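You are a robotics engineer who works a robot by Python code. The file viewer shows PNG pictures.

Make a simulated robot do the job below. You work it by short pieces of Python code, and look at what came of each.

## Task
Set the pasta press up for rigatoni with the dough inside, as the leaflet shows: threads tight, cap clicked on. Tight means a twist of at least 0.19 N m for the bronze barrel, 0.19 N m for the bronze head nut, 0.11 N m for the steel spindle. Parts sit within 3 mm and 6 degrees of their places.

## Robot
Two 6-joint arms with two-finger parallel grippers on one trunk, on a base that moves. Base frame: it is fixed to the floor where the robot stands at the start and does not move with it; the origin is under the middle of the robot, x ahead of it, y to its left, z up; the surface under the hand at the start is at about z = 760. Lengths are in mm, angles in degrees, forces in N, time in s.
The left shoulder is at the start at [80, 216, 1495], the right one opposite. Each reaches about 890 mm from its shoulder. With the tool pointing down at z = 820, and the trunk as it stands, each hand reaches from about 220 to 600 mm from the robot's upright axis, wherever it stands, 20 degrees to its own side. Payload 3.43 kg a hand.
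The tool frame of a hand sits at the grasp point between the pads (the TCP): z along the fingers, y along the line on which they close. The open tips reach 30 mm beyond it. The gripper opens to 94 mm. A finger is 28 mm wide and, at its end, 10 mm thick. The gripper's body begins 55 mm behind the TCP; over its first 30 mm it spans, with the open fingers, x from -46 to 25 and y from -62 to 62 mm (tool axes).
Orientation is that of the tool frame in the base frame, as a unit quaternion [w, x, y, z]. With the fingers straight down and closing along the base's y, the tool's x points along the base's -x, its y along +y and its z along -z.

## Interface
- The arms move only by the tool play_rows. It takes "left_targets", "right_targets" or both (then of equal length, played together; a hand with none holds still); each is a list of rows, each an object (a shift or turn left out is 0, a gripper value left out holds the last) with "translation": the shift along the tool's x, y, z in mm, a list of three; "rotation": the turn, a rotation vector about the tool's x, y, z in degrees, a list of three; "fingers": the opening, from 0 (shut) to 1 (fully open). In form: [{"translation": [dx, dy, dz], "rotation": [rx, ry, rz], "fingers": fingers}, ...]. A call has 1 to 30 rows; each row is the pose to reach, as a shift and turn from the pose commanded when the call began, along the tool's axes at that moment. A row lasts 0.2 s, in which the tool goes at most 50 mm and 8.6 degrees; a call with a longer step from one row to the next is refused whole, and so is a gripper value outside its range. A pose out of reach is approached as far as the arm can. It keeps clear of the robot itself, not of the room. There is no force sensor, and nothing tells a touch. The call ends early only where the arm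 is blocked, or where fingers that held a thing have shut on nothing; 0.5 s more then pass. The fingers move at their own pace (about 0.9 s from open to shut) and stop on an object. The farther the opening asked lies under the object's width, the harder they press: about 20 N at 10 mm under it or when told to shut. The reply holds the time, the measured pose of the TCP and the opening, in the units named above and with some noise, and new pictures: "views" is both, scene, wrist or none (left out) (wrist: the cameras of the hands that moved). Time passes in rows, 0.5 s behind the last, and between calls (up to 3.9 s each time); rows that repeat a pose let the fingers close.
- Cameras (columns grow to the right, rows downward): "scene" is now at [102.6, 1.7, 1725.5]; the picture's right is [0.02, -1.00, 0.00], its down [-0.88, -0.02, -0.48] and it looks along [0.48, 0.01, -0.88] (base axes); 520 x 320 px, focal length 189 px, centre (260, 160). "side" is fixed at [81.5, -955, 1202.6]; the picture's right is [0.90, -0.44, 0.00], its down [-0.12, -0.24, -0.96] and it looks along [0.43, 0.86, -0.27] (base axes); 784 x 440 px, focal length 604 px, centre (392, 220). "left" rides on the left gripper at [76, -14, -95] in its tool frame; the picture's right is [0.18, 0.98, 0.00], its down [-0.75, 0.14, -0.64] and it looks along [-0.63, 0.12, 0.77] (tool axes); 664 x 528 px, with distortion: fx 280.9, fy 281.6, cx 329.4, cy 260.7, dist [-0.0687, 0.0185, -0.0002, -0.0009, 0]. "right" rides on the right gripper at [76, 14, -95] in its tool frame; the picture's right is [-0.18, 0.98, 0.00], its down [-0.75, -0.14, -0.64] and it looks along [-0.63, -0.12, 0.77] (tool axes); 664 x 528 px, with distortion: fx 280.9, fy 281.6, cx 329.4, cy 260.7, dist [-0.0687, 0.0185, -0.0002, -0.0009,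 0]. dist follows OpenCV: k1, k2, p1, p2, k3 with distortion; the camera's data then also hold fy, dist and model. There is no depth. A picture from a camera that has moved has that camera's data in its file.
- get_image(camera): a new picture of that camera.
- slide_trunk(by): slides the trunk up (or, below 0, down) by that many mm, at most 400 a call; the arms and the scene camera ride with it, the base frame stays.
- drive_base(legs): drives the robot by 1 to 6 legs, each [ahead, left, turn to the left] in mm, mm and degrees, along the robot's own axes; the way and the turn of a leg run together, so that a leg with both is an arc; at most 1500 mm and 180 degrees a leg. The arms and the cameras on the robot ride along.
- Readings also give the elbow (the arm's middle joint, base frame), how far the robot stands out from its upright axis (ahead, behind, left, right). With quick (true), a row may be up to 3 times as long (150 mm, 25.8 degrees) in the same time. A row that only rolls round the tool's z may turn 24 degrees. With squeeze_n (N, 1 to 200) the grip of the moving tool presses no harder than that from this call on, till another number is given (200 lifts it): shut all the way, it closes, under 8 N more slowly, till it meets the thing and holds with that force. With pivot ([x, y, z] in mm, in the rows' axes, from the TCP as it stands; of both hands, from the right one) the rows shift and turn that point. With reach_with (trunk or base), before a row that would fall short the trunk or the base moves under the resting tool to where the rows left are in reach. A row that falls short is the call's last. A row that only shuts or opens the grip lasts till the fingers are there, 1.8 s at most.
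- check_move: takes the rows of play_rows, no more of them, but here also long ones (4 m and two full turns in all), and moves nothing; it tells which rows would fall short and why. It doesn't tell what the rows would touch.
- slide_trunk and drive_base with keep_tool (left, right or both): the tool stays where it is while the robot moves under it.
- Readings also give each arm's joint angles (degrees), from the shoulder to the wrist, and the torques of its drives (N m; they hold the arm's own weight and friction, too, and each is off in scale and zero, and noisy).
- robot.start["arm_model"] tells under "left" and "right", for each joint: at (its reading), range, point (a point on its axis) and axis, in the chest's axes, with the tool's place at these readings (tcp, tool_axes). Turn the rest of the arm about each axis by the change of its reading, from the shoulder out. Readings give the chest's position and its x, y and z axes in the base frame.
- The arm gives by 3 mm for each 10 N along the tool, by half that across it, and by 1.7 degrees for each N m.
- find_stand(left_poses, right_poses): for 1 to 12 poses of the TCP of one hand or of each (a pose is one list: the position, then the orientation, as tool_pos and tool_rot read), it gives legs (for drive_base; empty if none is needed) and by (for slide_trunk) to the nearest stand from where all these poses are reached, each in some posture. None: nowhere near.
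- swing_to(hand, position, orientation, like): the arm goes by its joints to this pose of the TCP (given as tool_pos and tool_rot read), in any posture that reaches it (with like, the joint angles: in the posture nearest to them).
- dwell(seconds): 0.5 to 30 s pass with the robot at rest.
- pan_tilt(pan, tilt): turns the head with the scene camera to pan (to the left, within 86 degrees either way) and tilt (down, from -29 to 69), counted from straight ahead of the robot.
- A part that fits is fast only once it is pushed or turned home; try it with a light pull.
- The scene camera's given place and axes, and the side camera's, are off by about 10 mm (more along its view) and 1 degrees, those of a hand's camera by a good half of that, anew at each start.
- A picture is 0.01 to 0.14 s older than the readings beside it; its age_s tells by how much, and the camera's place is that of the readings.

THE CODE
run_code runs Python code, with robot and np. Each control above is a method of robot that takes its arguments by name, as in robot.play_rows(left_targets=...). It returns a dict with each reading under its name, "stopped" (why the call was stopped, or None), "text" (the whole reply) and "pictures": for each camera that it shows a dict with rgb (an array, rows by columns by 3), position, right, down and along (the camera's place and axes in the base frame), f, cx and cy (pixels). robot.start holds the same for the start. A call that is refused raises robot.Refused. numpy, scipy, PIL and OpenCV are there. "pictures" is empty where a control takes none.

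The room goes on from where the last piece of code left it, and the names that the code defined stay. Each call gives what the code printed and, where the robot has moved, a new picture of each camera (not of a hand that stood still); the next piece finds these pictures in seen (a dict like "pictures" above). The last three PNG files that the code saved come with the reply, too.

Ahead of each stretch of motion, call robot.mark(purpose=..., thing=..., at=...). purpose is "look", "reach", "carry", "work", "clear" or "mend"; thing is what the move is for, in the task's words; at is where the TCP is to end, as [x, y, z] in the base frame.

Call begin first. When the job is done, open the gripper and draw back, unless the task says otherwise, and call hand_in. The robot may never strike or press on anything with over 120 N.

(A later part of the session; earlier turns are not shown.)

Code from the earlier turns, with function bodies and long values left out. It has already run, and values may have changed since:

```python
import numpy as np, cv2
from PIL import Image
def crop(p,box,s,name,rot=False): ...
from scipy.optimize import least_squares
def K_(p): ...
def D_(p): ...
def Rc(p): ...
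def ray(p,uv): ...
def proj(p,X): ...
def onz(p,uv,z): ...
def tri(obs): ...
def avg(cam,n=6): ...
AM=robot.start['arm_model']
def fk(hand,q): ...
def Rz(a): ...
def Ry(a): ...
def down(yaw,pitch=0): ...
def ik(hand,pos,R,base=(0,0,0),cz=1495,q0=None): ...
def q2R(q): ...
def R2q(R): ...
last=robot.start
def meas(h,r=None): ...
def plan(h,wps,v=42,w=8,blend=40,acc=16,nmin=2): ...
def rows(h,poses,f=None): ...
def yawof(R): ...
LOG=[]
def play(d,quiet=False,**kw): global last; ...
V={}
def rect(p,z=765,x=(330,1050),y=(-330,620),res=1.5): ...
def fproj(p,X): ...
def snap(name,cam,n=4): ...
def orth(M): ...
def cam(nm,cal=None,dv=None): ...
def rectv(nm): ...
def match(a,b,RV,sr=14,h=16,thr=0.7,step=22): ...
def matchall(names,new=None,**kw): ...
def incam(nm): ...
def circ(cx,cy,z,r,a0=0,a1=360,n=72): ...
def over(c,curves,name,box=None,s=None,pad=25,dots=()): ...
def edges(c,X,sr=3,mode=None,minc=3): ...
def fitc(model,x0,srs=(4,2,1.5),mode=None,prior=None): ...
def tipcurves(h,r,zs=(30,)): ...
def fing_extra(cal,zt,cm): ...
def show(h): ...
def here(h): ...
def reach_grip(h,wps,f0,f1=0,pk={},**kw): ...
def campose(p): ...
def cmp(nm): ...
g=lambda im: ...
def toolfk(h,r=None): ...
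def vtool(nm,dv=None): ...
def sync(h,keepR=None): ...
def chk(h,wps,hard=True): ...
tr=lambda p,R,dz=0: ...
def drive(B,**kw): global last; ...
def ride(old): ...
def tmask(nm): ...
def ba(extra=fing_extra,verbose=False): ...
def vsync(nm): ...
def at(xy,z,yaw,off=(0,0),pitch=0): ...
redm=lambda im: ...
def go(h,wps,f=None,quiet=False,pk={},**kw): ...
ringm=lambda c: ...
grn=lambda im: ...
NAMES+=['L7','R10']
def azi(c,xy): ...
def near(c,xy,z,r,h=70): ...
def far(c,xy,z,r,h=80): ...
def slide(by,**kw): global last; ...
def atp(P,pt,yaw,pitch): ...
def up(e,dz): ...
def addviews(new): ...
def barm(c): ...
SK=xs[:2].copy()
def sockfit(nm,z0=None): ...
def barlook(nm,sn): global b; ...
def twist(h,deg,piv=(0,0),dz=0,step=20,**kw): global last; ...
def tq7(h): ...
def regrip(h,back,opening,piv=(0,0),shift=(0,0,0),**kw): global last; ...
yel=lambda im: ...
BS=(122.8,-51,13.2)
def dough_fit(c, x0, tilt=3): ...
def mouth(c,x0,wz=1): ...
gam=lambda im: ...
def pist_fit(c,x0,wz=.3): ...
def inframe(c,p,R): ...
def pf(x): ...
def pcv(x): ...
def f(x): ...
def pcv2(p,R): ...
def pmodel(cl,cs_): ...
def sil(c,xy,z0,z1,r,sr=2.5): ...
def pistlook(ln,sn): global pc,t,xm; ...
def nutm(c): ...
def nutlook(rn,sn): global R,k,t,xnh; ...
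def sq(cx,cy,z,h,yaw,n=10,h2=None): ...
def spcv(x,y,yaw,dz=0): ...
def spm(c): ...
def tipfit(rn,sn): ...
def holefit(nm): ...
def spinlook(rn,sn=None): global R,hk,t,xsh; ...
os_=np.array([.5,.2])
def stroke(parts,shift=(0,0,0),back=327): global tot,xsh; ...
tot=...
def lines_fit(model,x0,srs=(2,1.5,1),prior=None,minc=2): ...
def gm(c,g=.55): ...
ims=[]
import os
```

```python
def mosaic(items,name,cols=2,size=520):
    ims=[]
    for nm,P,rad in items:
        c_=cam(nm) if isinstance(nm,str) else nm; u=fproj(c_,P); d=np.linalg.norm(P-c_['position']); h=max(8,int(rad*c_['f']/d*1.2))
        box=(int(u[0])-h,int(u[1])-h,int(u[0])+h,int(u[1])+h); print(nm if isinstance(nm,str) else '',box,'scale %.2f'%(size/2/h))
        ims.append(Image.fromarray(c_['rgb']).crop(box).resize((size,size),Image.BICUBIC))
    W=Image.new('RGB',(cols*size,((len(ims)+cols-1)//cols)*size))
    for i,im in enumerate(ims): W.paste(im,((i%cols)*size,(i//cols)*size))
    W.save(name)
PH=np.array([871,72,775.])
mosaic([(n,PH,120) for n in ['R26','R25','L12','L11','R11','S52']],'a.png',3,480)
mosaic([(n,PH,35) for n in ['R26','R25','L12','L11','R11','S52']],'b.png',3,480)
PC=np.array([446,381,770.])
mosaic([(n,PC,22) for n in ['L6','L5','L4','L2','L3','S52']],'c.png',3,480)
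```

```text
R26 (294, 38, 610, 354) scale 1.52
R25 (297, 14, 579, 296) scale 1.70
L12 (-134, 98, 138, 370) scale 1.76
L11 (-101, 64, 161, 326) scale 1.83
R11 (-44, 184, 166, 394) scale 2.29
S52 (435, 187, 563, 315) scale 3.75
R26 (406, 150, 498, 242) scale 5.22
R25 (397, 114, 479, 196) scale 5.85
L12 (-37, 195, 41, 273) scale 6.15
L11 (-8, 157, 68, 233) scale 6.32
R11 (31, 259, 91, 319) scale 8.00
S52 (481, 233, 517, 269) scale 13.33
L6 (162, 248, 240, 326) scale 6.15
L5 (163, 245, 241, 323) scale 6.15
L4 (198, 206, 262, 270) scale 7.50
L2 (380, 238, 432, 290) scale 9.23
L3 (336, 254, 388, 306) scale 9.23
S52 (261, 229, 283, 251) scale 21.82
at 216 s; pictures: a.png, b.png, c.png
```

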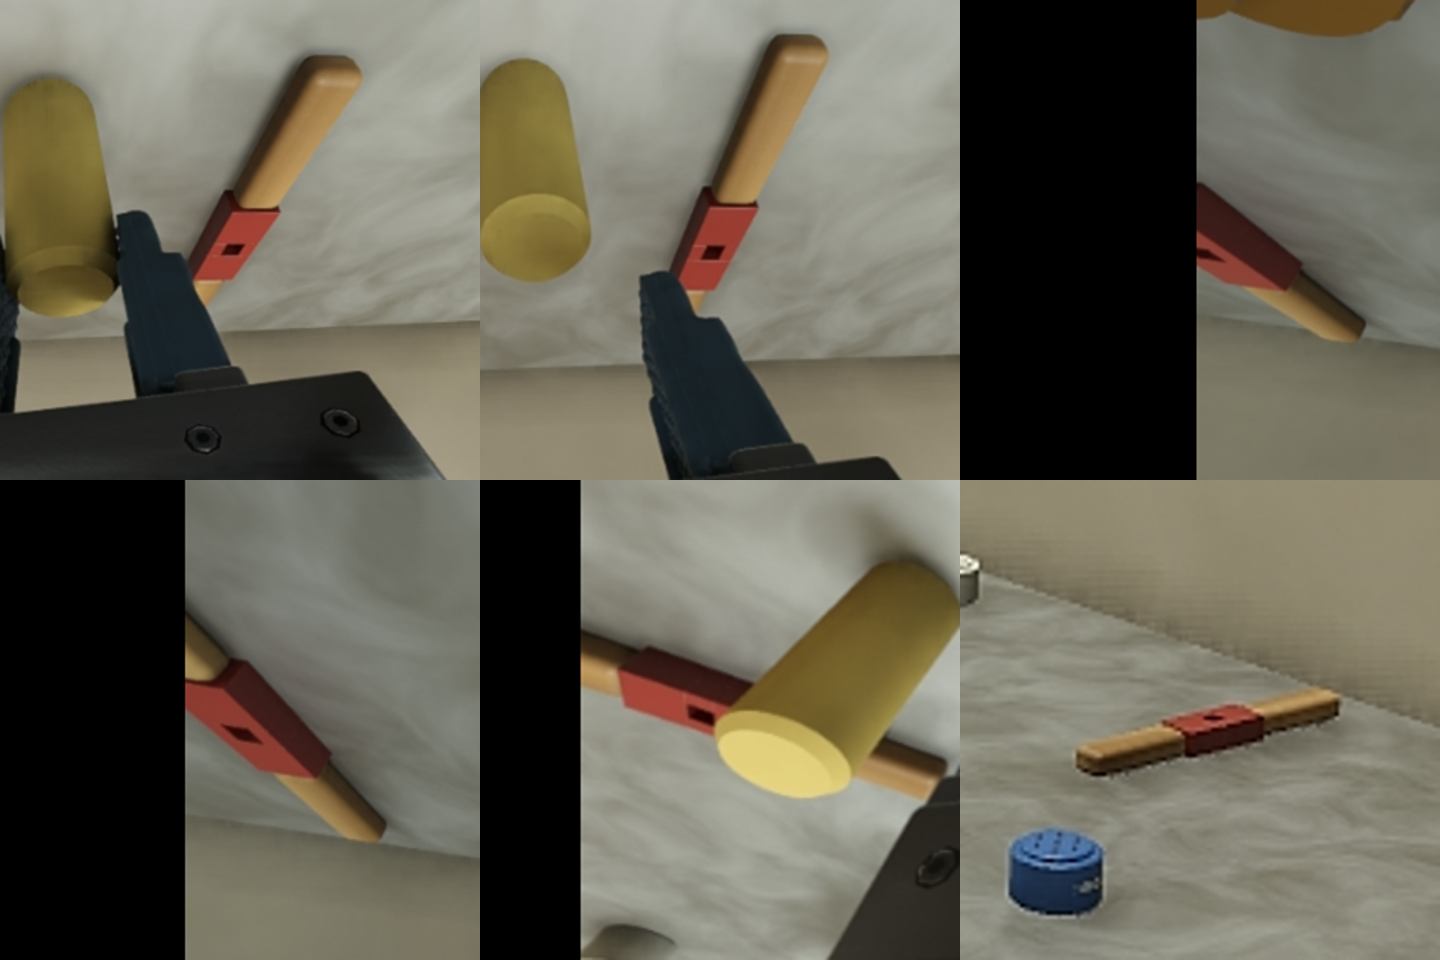

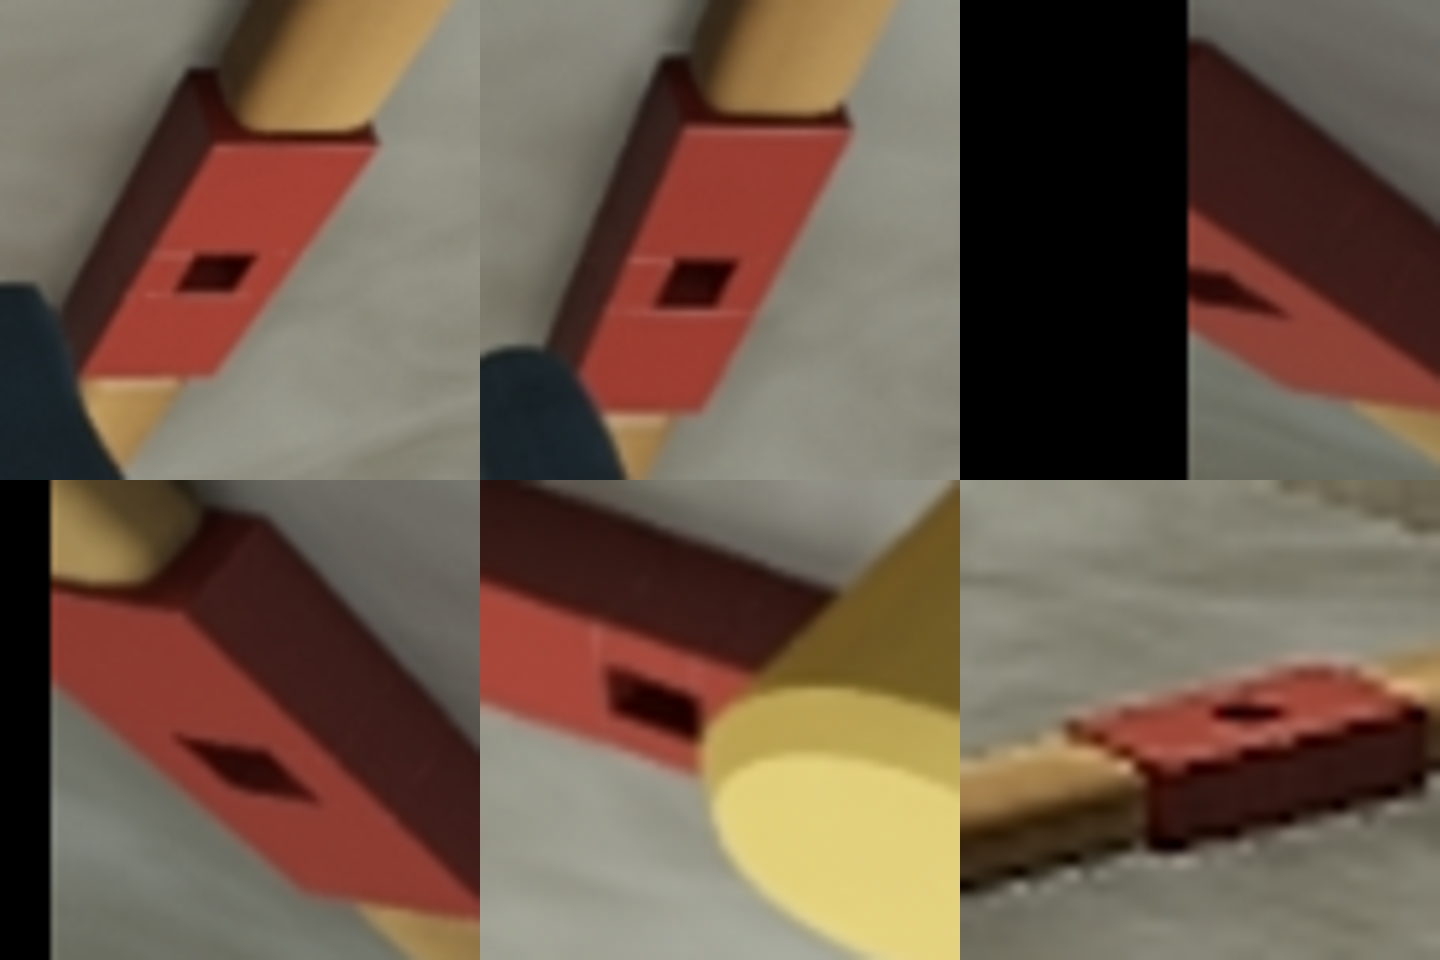

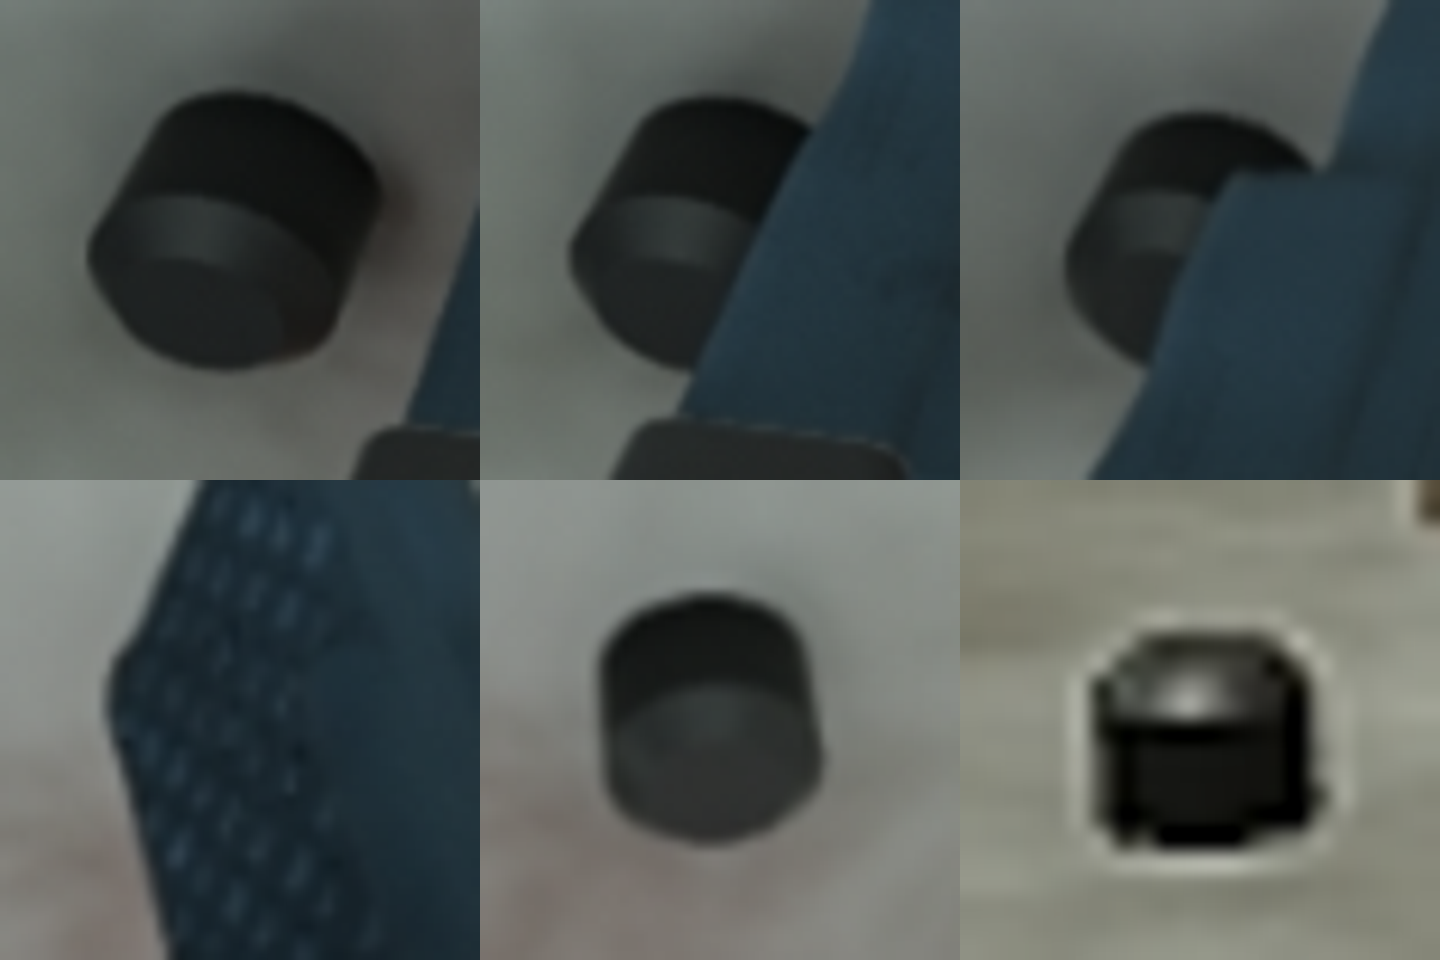

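```python
ZT=761.2
def uvm(box,s,p,t=(0,0)): return np.array(box[:2])+(np.array(p)-t)/s
A=tri([(cam('R25'),uvm((397,114),5.854,(686,126),(480,0))),(cam('R26'),uvm((406,150),5.217,(216,145))),(cam('L11'),uvm((-8,157),6.316,(188,610),(0,480)))]);print(A)
for p in [(686,126),(852,128),(703,412),(676,260),(740,260),(718,309),(653,308)]:
    print(p,onz(cam('R25'),uvm((397,114),5.854,p,(480,0)),777.2))
print(onz(cam('R25'),uvm((397,114),5.854,(663,57),(480,0)),ZT))
for p in [(188,610),(312,895),(175,735),(262,752),(320,803),(232,787)]:
    print(p,onz(cam('L11'),uvm((-8,157),6.316,p,(0,480)),777.2))
print(onz(cam('L11'),uvm((-8,157),6.316,(262,518),(0,480)),ZT))
```

```text
(array([862.15,  64.59, 763.85]), [array([0.7, 2.8]), array([-0.5, -0.2]), array([-1.1, -3.2])])
(686, 126) [849.45  53.45 777.2 ]
(852, 128) [846.11  78.15 777.2 ]
(703, 412) [905.32  86.86 777.2 ]
(676, 260) [873.17  64.46 777.2 ]
(740, 260) [871.76  74.79 777.2 ]
(718, 309) [881.99  76.69 777.2 ]
(653, 308) [883.21  65.72 777.2 ]
[850.35  54.54 761.2 ]
(188, 610) [844.85  80.98 777.2 ]
(312, 895) [908.46  63.01 777.2 ]
(175, 735) [872.88  65.4  777.2 ]
(262, 752) [872.19  74.63 777.2 ]
(320, 803) [881.75  76.29 777.2 ]
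(232, 787) [882.72  66.34 777.2 ]
[847.58  78.37 761.2 ]
at 216 s; pictures: none, as the robot has not moved
```

```python
def hubpts(x,zt):
    cx,cy,yaw,L,W,H,h=x; Rr=Rz(yaw)
    P=lambda a,b,z: Rr@[a,b,0]+[cx,cy,z]
    return P
def hubmodel(x,views=('R25','R26','L11','R11')):
    cx,cy,yaw,L,W,H,h=x[:7]; o=[]
    for i,n in enumerate(views):
        c_=cam(n); d=x[7+2*i:9+2*i]
        P=lambda a,b,z: Rz(yaw)@[a,b,0]+[cx+d[0],cy+d[1],ZT+z]
        sg=-1 if n in('R25','R26') else 1
        if n=='R11': sg=-1
        E=[(P(-L,sg*W,H),P(L if n!='R11' else 0,sg*W,H)),(P(-L,sg*W,0),P(L if n!='R11' else 0,sg*W,0)),(P(-L+(10 if n=='L11' else 0),-sg*W,H),P(L if n!='R11' else 0,-sg*W,H)),(P(-L,-W,H),P(-L,W,H)),
           (P(-h,-h,H),P(h,-h,H)),(P(-h,h,H),P(h,h,H)),(P(-h,-h,H),P(-h,h,H))]
        if n!='R11': E+=[(P(L,-W,H),P(L,W,H)),(P(h,-h,H),P(h,h,H))]
        o+=[(c_,a,b) for a,b in E]
    return o
xh=lines_fit(hubmodel,[877.3,70.4,8.2,30,12.5,16,5.2]+[0]*8,prior=lambda x:x[7:]*.5)
cx,cy,yw,L_,W_,H_,h_=xh[:7]
over('R26',[sq(cx,cy,ZT+H_,L_,yw,20,W_),sq(cx,cy,ZT,L_,yw,20,W_),sq(cx,cy,ZT+H_,h_,yw)],'a.png')
# cap
def capmodel(x):
    cx,cy,r,h1,r2,h2=x[:6]; o=[]
    for i,n in enumerate(['L6','L3']):
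        c_=gm(cam(n)); xy=np.array([cx,cy])+x[6+2*i:8+2*i]
        o+=[near(c_,xy,ZT,r),near(c_,xy,ZT+h1,r,60),far(c_,xy,ZT+h2,r2,40),near(c_,xy,ZT+h2,r2,40)]
    return o
xc=fitc(capmodel,[446,381,10.5,15,7.5,19,0,0,0,0],prior=lambda x:x[6:]*.3)
over(gm(cam('L6')),[circ(*(xc[:2]+xc[6:8]),ZT,xc[2]),circ(*(xc[:2]+xc[6:8]),ZT+xc[3],xc[2]),circ(*(xc[:2]+xc[6:8]),ZT+xc[5],xc[4])],'b.png')
import glob; print(glob.glob('*.png'))
```

```text
lines [878.01  70.5    7.66  30.01  12.84  15.45   5.16   0.01   0.07  -0.49  -0.25   0.39  -0.27   0.03   0.85] med 0.08 [11, 12, 12, 12, 12, 12, 12, 9, 12, 12, 12, 12, 12, 12, 12, 12, 12, 12, 12, 12, 11, 6, 12, 12, 12, 12, 12, 7, 5, 2, 0, 12, 12, 12]
a.png box (392, 137, 504, 248) scale 8
fit [445.51 380.12  11.66  14.45   7.75  18.71  -0.08   0.55   0.08  -0.55] med res 0.11 n [28, 21, 16, 13, 28, 18, 16, 9]
b.png box (151, 238, 248, 333) scale 10
['a.png', 'c.png', 'b.png']
at 216 s; pictures: a.png, b.png
```

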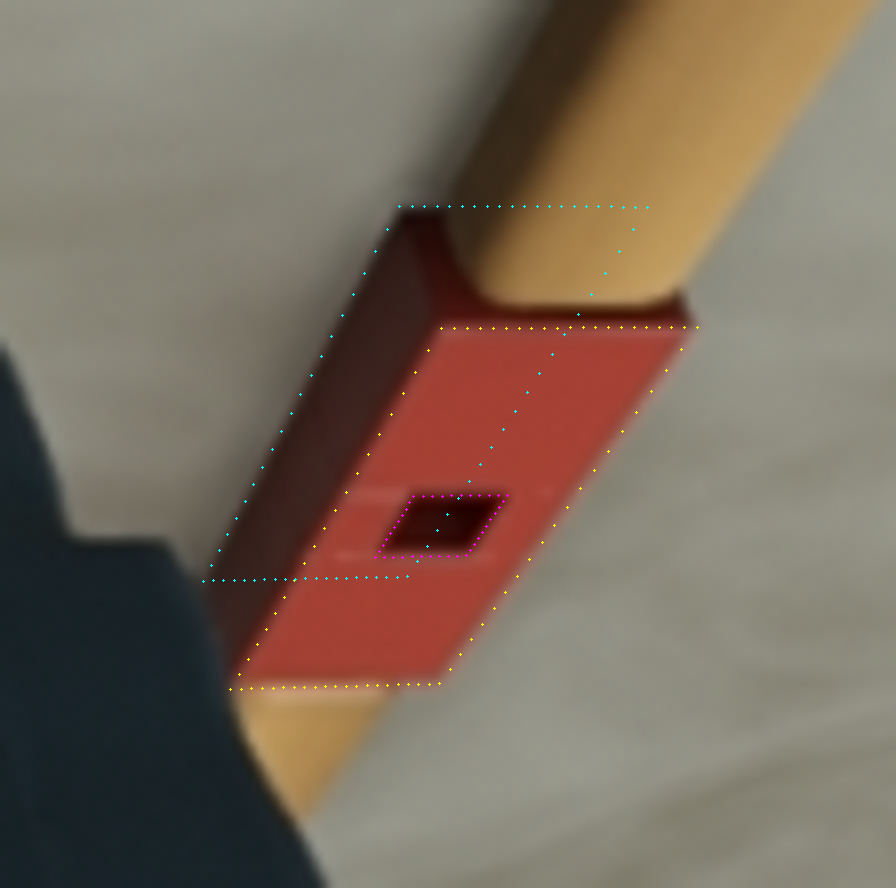

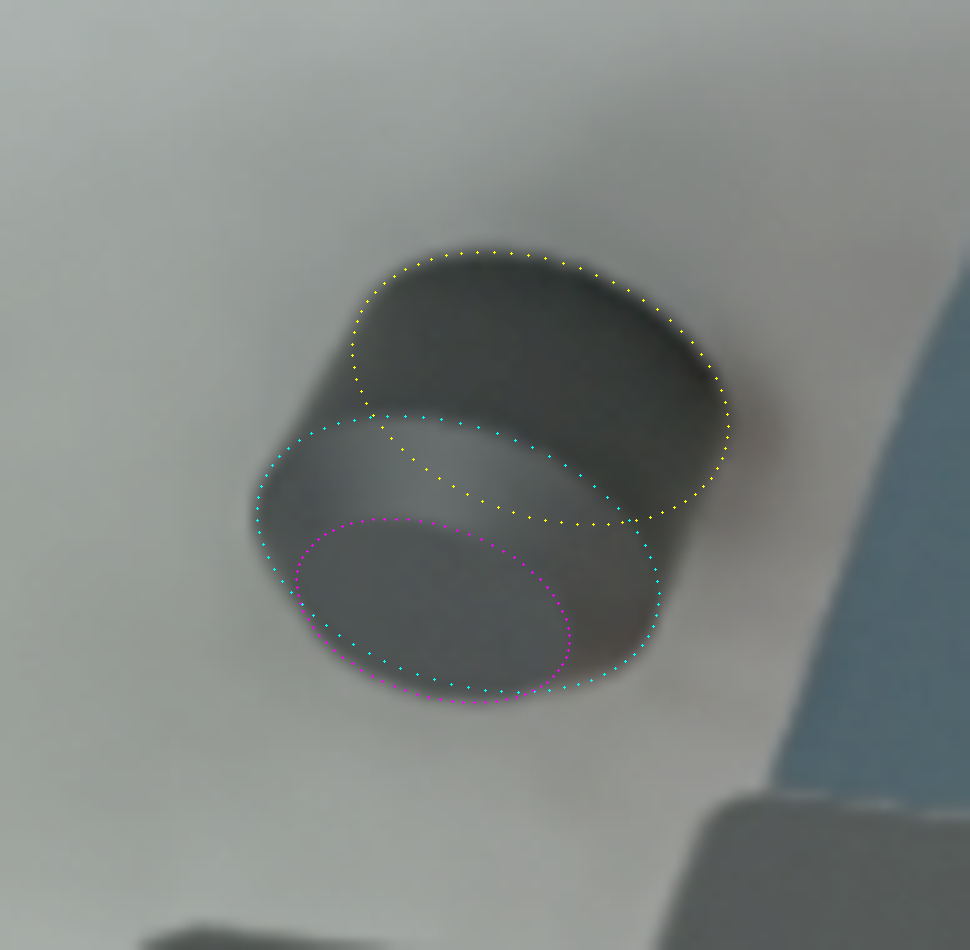

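```python
HC=xh[:2].copy(); HY=xh[2]; CC=xc[:2].copy()
PL=np.array([590,652,900.]); o=[]
for n in V:
    if n=='tmp': continue
    c_=cam(n); u=fproj(c_,PL); d=(PL-c_['position'])
    if d@c_['along']>0.5*np.linalg.norm(d) and 0<u[0]<c_['rgb'].shape[1] and 0<u[1]<c_['rgb'].shape[0]: o.append((n,int(np.linalg.norm(d)),u.round(0)))
o=sorted(o,key=lambda a:a[1]); print(o[:14])
mosaic([(a[0],PL,230) for a in o[:6]],'a.png',3,500)
```

```text
[('L1', 301, array([482., 197.])), ('L13', 341, array([271., 293.])), ('L0', 438, array([566., 301.])), ('R8', 498, array([462., 460.])), ('R9', 498, array([462., 460.])), ('R18', 505, array([136., 392.])), ('R7', 506, array([454., 435.])), ('R19', 514, array([465., 411.])), ('R38', 515, array([586., 331.])), ('R16', 522, array([337., 422.])), ('L20', 523, array([588., 317.])), ('L19', 525, array([585., 313.])), ('L18', 528, array([583., 308.])), ('L15', 531, array([585., 277.]))]
L1 (226, -60, 738, 452) scale 0.98
L13 (44, 65, 498, 519) scale 1.10
L0 (390, 124, 742, 476) scale 1.42
R8 (307, 304, 617, 614) scale 1.61
R9 (306, 304, 616, 614) scale 1.61
R18 (-17, 238, 289, 544) scale 1.63
at 216 s; pictures: a.png
```

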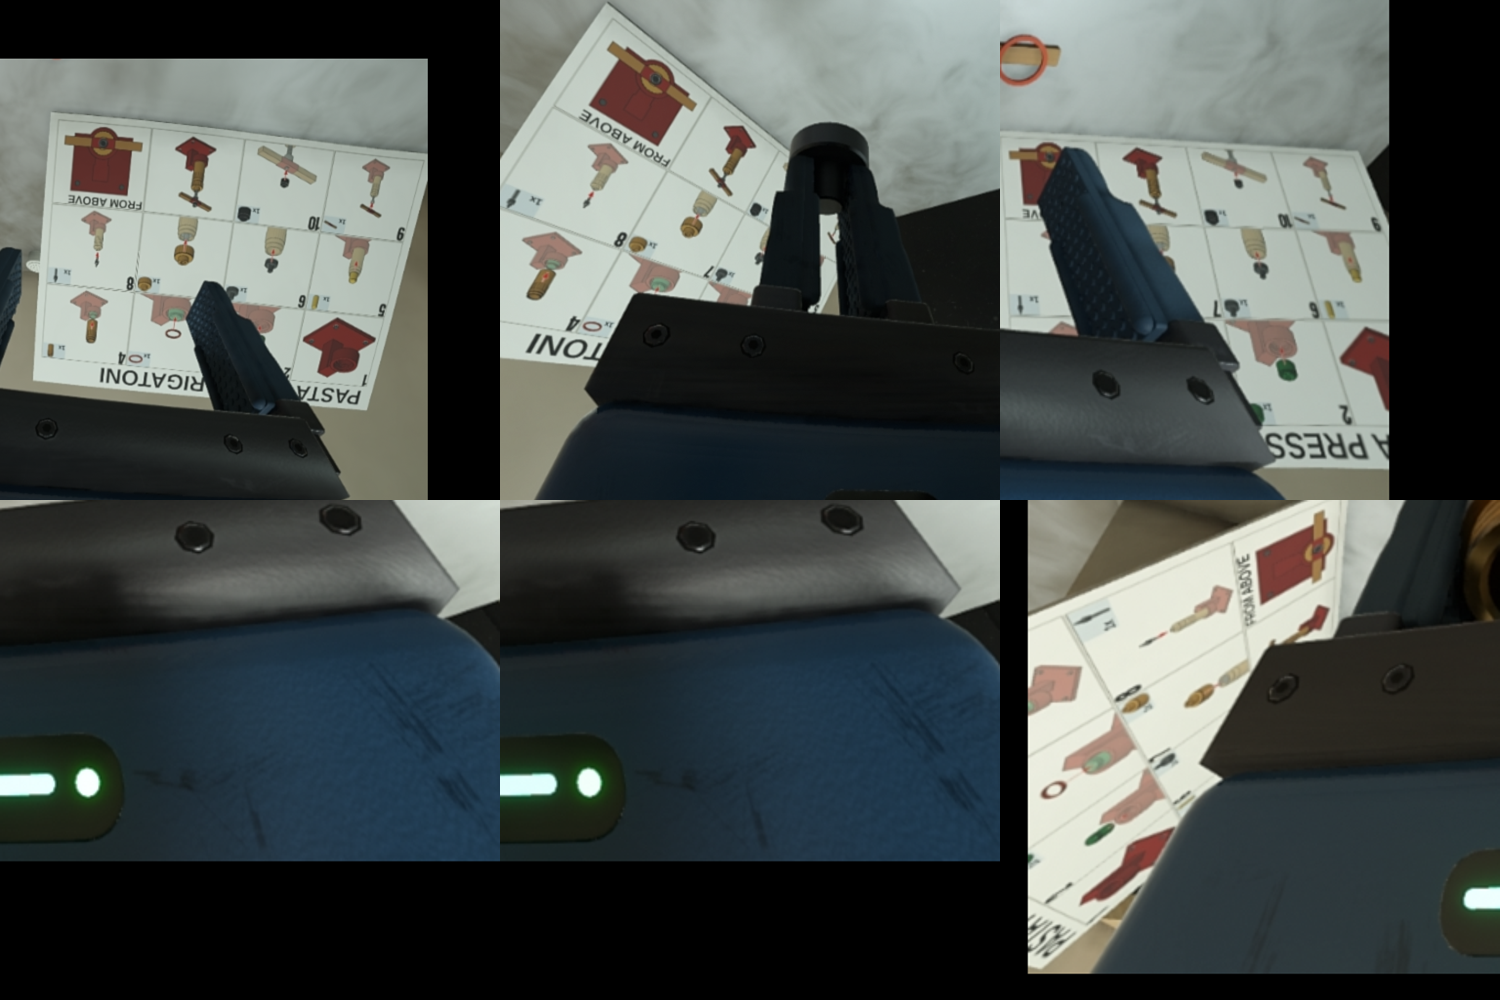

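```python
crop(V['L1'],(270,50,664,200),4,'a.png',rot=True)
print(AM['right']['range'])
for p in (10,15,20,25,30):
    print('pitch',p)
    for cz in (1240,1280,1320,1360):
        g=atp([*HC,ZT+9],[0,0,20],HY,p); print('  pick cz',cz,ik('right',*g,base=BS,cz=cz)[:3])
    for z in (1086.6+9,1114+8+9,1114+25+9):
        g=atp([*SK[:2],z],[0,0,20],97.7,p); print('  place z',z,g[0],ik('right',*g,base=BS,cz=1503))
```

```text
[[-107.0, 107.0], [-66.0, 124.0], [0.0, 0.0], [2.0, 147.0], [-164.0, 164.0], [-115.0, 115.0], [-172.0, 172.0]]
pitch 10
  pick cz 1240 (np.False_, array([-14.,  63.,   0.,  12.,  -4., -63.,  21.]), np.float64(19.7))
  pick cz 1280 (np.False_, array([-14.,  60.,   0.,  12.,  -4., -57.,  21.]), np.float64(31.6))
  pick cz 1320 (np.False_, array([-14.,  56.,   0.,  12.,  -4., -52.,  21.]), np.float64(45.6))
  pick cz 1360 (np.False_, array([-14.,  53.,   0.,  12.,  -4., -47.,  22.]), np.float64(61.7))
  place z 1095.6 [ 498.1   238.81 1115.3 ] (np.True_, array([ -47.,   30.,    0.,   87.,    6., -109.,  -35.]), np.float64(0.0), array([ 355.,  -58., 1208.]))
  place z 1131 [ 498.1   238.81 1150.7 ] (np.True_, array([ -47.,   32.,    0.,   90.,    7., -114.,  -34.]), np.float64(0.0), array([ 360.,  -48., 1216.]))
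  place z 1148 [ 498.1   238.81 1167.7 ] (np.False_, array([ -47.,   33.,    0.,   91.,    7., -116.,  -34.]), np.float64(0.0), array([ 363.,  -43., 1221.]))
pitch 15
  pick cz 1240 (np.False_, array([-15.,  63.,   0.,  12.,  -6., -60.,  23.]), np.float64(8.3))
  pick cz 1280 (np.False_, array([-15.,  59.,   0.,  12.,  -6., -54.,  23.]), np.float64(20.8))
  pick cz 1320 (np.False_, array([-15.,  56.,   0.,  12.,  -6., -49.,  23.]), np.float64(35.3))
  pick cz 1360 (np.False_, array([-15.,  53.,   0.,  12.,  -6., -43.,  24.]), np.float64(52.1))
  place z 1095.6 [ 498.33  237.12 1114.92] (np.True_, array([ -46.,   27.,    0.,   90.,   10., -106.,  -35.]), np.float64(0.0), array([ 352.,  -72., 1198.]))
  place z 1131 [ 498.33  237.12 1150.32] (np.True_, array([ -46.,   30.,    0.,   93.,   10., -111.,  -34.]), np.float64(0.0), array([ 358.,  -61., 1207.]))
  place z 1148 [ 498.33  237.12 1167.32] (np.True_, array([ -46.,   31.,    0.,   95.,   10., -113.,  -34.]), np.float64(0.0), array([ 362.,  -56., 1211.]))
pitch 20
  pick cz 1240 (np.True_, array([-16.,  57.,   0.,  24.,  -8., -62.,  24.]), np.float64(0.0))
  pick cz 1280 (np.False_, array([-15.,  58.,   0.,  12.,  -9., -51.,  25.]), np.float64(10.5))
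  pick cz 1320 (np.False_, array([-15.,  55.,   0.,  12.,  -9., -45.,  26.]), np.float64(25.7))
  pick cz 1360 (np.False_, array([-15.,  52.,   0.,  12.,  -9., -40.,  26.]), np.float64(43.2))
  place z 1095.6 [ 498.56  235.47 1114.39] (np.True_, array([ -45.,   25.,    0.,   93.,   13., -102.,  -35.]), np.float64(0.0), array([ 349.,  -86., 1190.]))
  place z 1131 [ 498.56  235.47 1149.79] (np.True_, array([ -45.,   27.,    0.,   96.,   13., -108.,  -34.]), np.float64(0.0), array([ 356.,  -75., 1198.]))
  place z 1148 [ 498.56  235.47 1166.79] (np.True_, array([ -45.,   28.,    0.,   98.,   14., -110.,  -34.]), np.float64(0.0), array([ 359.,  -69., 1202.]))
pitch 25
  pick cz 1240 (np.True_, array([-16.,  49.,   0.,  37., -10., -63.,  24.]), np.float64(0.0))
  pick cz 1280 (np.True_, array([-16.,  58.,   0.,  12., -12., -47.,  28.]), np.float64(0.9))
  pick cz 1320 (np.False_, array([-16.,  54.,   0.,  12., -13., -41.,  29.]), np.float64(16.9))
  pick cz 1360 (np.False_, array([-16.,  51.,   0.,  12., -13., -36.,  30.]), np.float64(35.3))
  place z 1095.6 [ 498.77  233.88 1113.73] (np.True_, array([-43.,  22.,   0.,  96.,  16., -99., -36.]), np.float64(0.0), array([ 345.,  -99., 1182.]))
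  place z 1131 [ 498.77  233.88 1149.13] (np.True_, array([ -43.,   25.,    0.,   99.,   17., -104.,  -35.]), np.float64(0.0), array([ 352.,  -89., 1189.]))
  place z 1148 [ 498.77  233.88 1166.13] (np.True_, array([ -43.,   26.,    0.,  100.,   17., -106.,  -34.]), np.float64(0.0), array([ 356.,  -83., 1194.]))
pitch 30
  pick cz 1240 (np.True_, array([-17.,  44.,   0.,  45., -12., -62.,  26.]), np.float64(0.0))
  pick cz 1280 (np.True_, array([-17.,  48.,   0.,  31., -14., -52.,  28.]), np.float64(0.0))
  pick cz 1320 (np.False_, array([-17.,  53.,   0.,  12., -17., -38.,  33.]), np.float64(9.1))
  pick cz 1360 (np.False_, array([-16.,  50.,   0.,  12., -18., -32.,  34.]), np.float64(28.5))
  place z 1095.6 [ 498.98  232.34 1112.92] (np.True_, array([-42.,  20.,   0.,  98.,  20., -95., -37.]), np.float64(0.0), array([ 341., -113., 1175.]))
  place z 1131 [ 498.98  232.34 1148.32] (np.True_, array([ -42.,   22.,    0.,  101.,   20., -100.,  -35.]), np.float64(0.0), array([ 348., -103., 1182.]))
  place z 1148 [ 498.98  232.34 1165.32] (np.True_, array([ -42.,   23.,    0.,  103.,   20., -102.,  -34.]), np.float64(0.0), array([ 352.,  -97., 1186.]))
at 216 s; pictures: a.png
```

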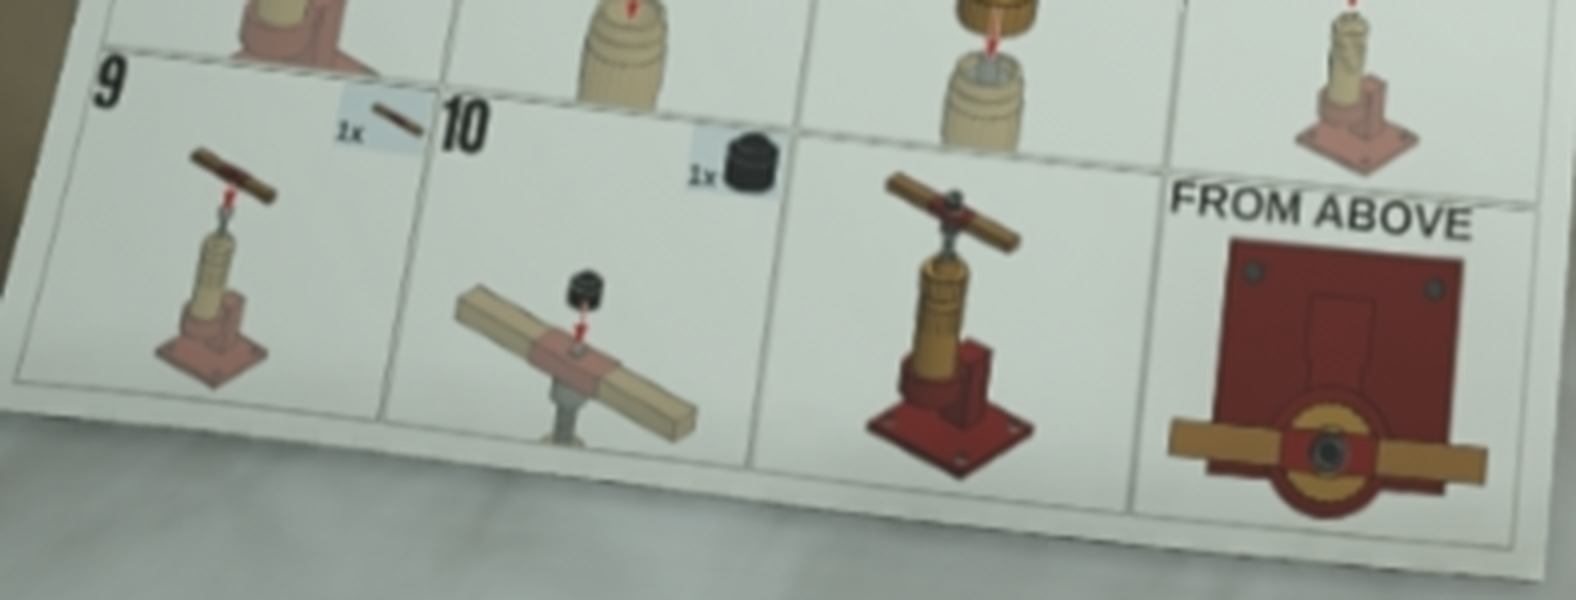

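```python
print(sorted(set(int(l[1]['chest position'][2]) for l in LOG)))
print(AM['left']['range'])
for cz in (1190,1210,1230):
    for p in (18,20,22):
        g=atp([*HC,ZT+9],[6,0,24],HY,p); print('R pick cz',cz,p,g[0],ik('right',*g,base=BS,cz=cz)[:3],ik('right',*up(g,40),base=BS,cz=cz)[:3])
for p in (20,24,28):
  for yaw in (-10,10,30):
    g=atp([*CC,ZT+9],[6,0,24],yaw,p); print('L pick',p,yaw,g[0],ik('left',*g,base=BS,cz=1210),ik('left',*up(g,40),base=BS,cz=1210)[:2])
    g=atp([*SK[:2],1114+8+9],[6,0,24],yaw,p); print('    place',g[0],ik('left',*g,base=BS,cz=1503))
for P in [(400,370,1090),(390,340,1090),(410,400,1090)]:
  for yaw in (-20,0,10):
    print('L wait',P,yaw,ik('left',P,down(yaw,24),base=BS,cz=1503))
snap('L21','left'); crop(V['L21'],(0,0,664,528),2,'a.png'); snap('S53','side'); crop(V['S53'],(0,0,784,440),2,'b.png')
```

```text
[1280, 1282, 1399, 1400, 1423, 1424, 1494, 1495, 1501, 1502]
[[-107.0, 107.0], [-66.0, 124.0], [0.0, 0.0], [2.0, 147.0], [-164.0, 164.0], [-115.0, 115.0], [-172.0, 172.0]]
R pick cz 1190 18 [876.32  70.27 794.88] (np.True_, array([-15.,  57.,   0.,  35.,  -7., -74.,  22.]), np.float64(0.0)) (np.True_, array([-15.,  56.,   0.,  43.,  -6., -82.,  21.]), np.float64(0.0))
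R pick cz 1190 20 [875.47  70.16 794.8 ] (np.True_, array([-15.,  54.,   0.,  39.,  -7., -75.,  22.]), np.float64(0.0)) (np.True_, array([-15.,  54.,   0.,  46.,  -7., -82.,  21.]), np.float64(0.0))
R pick cz 1190 22 [874.62  70.04 794.7 ] (np.True_, array([-16.,  52.,   0.,  43.,  -8., -74.,  22.]), np.float64(0.0)) (np.True_, array([-16.,  52.,   0.,  50.,  -8., -81.,  21.]), np.float64(0.0))
R pick cz 1210 18 [876.32  70.27 794.88] (np.True_, array([-15.,  58.,   0.,  28.,  -7., -69.,  22.]), np.float64(0.0)) (np.True_, array([-15.,  56.,   0.,  39.,  -6., -78.,  21.]), np.float64(0.0))
R pick cz 1210 20 [875.47  70.16 794.8 ] (np.True_, array([-15.,  55.,   0.,  34.,  -7., -70.,  22.]), np.float64(0.0)) (np.True_, array([-15.,  54.,   0.,  43.,  -7., -78.,  21.]), np.float64(0.0))
R pick cz 1210 22 [874.62  70.04 794.7 ] (np.True_, array([-16.,  52.,   0.,  39.,  -8., -70.,  23.]), np.float64(0.0)) (np.True_, array([-16.,  52.,   0.,  47.,  -8., -78.,  21.]), np.float64(0.0))
R pick cz 1230 18 [876.32  70.27 794.88] (np.True_, array([-15.,  64.,   0.,  12.,  -7., -59.,  24.]), np.float64(0.3)) (np.True_, array([-15.,  57.,   0.,  35.,  -7., -74.,  22.]), np.float64(0.0))
R pick cz 1230 20 [875.47  70.16 794.8 ] (np.True_, array([-15.,  56.,   0.,  27.,  -8., -65.,  23.]), np.float64(0.0)) (np.True_, array([-15.,  54.,   0.,  39.,  -7., -75.,  22.]), np.float64(0.0))
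R pick cz 1230 22 [874.62  70.04 794.7 ] (np.True_, array([-16.,  53.,   0.,  33.,  -9., -66.,  23.]), np.float64(0.0)) (np.True_, array([-16.,  52.,   0.,  43.,  -8., -74.,  22.]), np.float64(0.0))
L pick 20 -10 [442.98 380.56 794.8 ] (np.True_, array([  31.,   -2.,    0.,  125.,   17., -110.,  -46.]), np.float64(0.0), array([168., 193., 847.])) (np.False_, array([  31.,    1.,    0.,  129.,   18., -117.,  -44.]))
    place [ 495.11  242.7  1155.6 ] (np.False_, array([   3.,    1.,    0.,  136.,   10., -118.,  -20.]), np.float64(0.0), array([ 192.,  188., 1141.]))
L pick 20 10 [442.98 379.67 794.8 ] (np.True_, array([  27.,   -5.,    0.,  128.,   10., -105.,  -26.]), np.float64(0.0), array([156., 181., 846.])) (np.True_, array([  27.,   -1.,    0.,  132.,   11., -113.,  -25.]))
    place [ 495.11  241.81 1155.6 ] (np.False_, array([  -2.,   -0.,    0.,  137.,    0., -117.,   -1.]), np.float64(0.0), array([ 187.,  184., 1141.]))
L pick 20 30 [443.28 378.83 794.8 ] (np.True_, array([  23.,   -6.,    0.,  129.,    2., -103.,   -5.]), np.float64(0.0), array([150., 176., 846.])) (np.True_, array([  23.,   -2.,    0.,  134.,    2., -111.,   -5.]))
    place [ 495.41  240.97 1155.6 ] (np.False_, array([  -7.,    1.,    0.,  136.,   -9., -118.,   19.]), np.float64(0.0), array([ 192.,  181., 1141.]))
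L pick 24 -10 [441.29 380.86 794.57] (np.True_, array([  33.,   -4.,    0.,  126.,   21., -107.,  -48.]), np.float64(0.0), array([160., 186., 846.])) (np.True_, array([  33.,   -1.,    0.,  130.,   22., -114.,  -45.]))
    place [ 493.42  242.99 1155.37] (np.True_, array([   4.,   -2.,    0.,  138.,   12., -114.,  -20.]), np.float64(0.0), array([ 175.,  184., 1140.]))
L pick 24 10 [441.29 379.38 794.57] (np.True_, array([  29.,   -7.,    0.,  129.,   13., -101.,  -27.]), np.float64(0.0), array([144., 171., 846.])) (np.True_, array([  29.,   -4.,    0.,  134.,   13., -109.,  -25.]))
    place [ 493.42  241.51 1155.37] (np.True_, array([  -2.,   -3.,    0.,  139.,    0., -112.,   -1.]), np.float64(0.0), array([ 169.,  180., 1139.]))
L pick 24 30 [441.8  377.98 794.57] (np.True_, array([ 23.,  -9.,   0., 131.,   3., -98.,  -5.]), np.float64(0.0), array([136., 166., 846.])) (np.True_, array([  23.,   -5.,    0.,  135.,    3., -106.,   -5.]))
    place [ 493.93  240.11 1155.37] (np.True_, array([  -9.,   -2.,    0.,  138.,  -11., -114.,   19.]), np.float64(0.0), array([ 175.,  179., 1140.]))
L pick 28 -10 [439.63 381.16 794.21] (np.True_, array([  36.,   -6.,    0.,  126.,   24., -104.,  -49.]), np.float64(0.0), array([152., 178., 846.])) (np.True_, array([  36.,   -2.,    0.,  131.,   25., -111.,  -46.]))
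    place [ 491.76  243.29 1155.01] (np.True_, array([   5.,   -5.,    0.,  139.,   14., -109.,  -21.]), np.float64(0.0), array([ 158.,  179., 1139.]))
L pick 28 10 [439.63 379.08 794.21] (np.True_, array([ 31., -10.,   0., 130.,  15., -96., -29.]), np.float64(0.0), array([133., 160., 847.])) (np.True_, array([  31.,   -6.,    0.,  135.,   16., -104.,  -27.]))
    place [ 491.76  241.21 1155.01] (np.True_, array([  -2.,   -6.,    0.,  141.,    0., -107.,   -1.]), np.float64(0.0), array([ 150.,  177., 1139.]))
L pick 28 30 [440.34 377.13 794.21] (np.True_, array([ 23., -12.,   0., 132.,   3., -92.,  -6.]), np.float64(0.0), array([121., 155., 848.])) (np.True_, array([  23.,   -8.,    0.,  137.,    3., -101.,   -5.]))
    place [ 492.47  239.27 1155.01] (np.True_, array([ -10.,   -5.,    0.,  139.,  -13., -109.,   20.]), np.float64(0.0), array([ 158.,  177., 1139.]))
L wait (400, 370, 1090) -20 (np.True_, array([  39.,   -7.,    0.,  129.,   25., -113.,  -61.]), np.float64(0.0), array([ 146.,  170., 1139.]))
L wait (400, 370, 1090) 0 (np.True_, array([  36.,  -11.,    0.,  133.,   19., -105.,  -42.]), np.float64(0.0), array([ 129.,  151., 1141.]))
L wait (400, 370, 1090) 10 (np.True_, array([  34.,  -13.,    0.,  135.,   14., -102.,  -31.]), np.float64(0.0), array([ 120.,  144., 1142.]))
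L wait (390, 340, 1090) -20 (np.True_, array([  37.,  -12.,    0.,  134.,   24., -111.,  -59.]), np.float64(0.0), array([ 126.,  147., 1141.]))
L wait (390, 340, 1090) 0 (np.True_, array([  33.,  -16.,    0.,  137.,   18., -103.,  -40.]), np.float64(0.0), array([ 106.,  129., 1145.]))
L wait (390, 340, 1090) 10 (np.True_, array([  30.,  -18.,    0.,  139.,   13., -100.,  -29.]), np.float64(0.0), array([  96.,  125., 1147.]))
L wait (410, 400, 1090) -20 (np.True_, array([  41.,   -3.,    0.,  125.,   25., -113.,  -62.]), np.float64(0.0), array([ 163.,  194., 1140.]))
L wait (410, 400, 1090) 0 (np.True_, array([  39.,   -7.,    0.,  129.,   19., -106.,  -44.]), np.float64(0.0), array([ 148.,  173., 1139.]))
L wait (410, 400, 1090) 10 (np.True_, array([  37.,   -8.,    0.,  130.,   15., -103.,  -34.]), np.float64(0.0), array([ 141.,  166., 1139.]))
at 216 s; pictures: a.png, b.png
```

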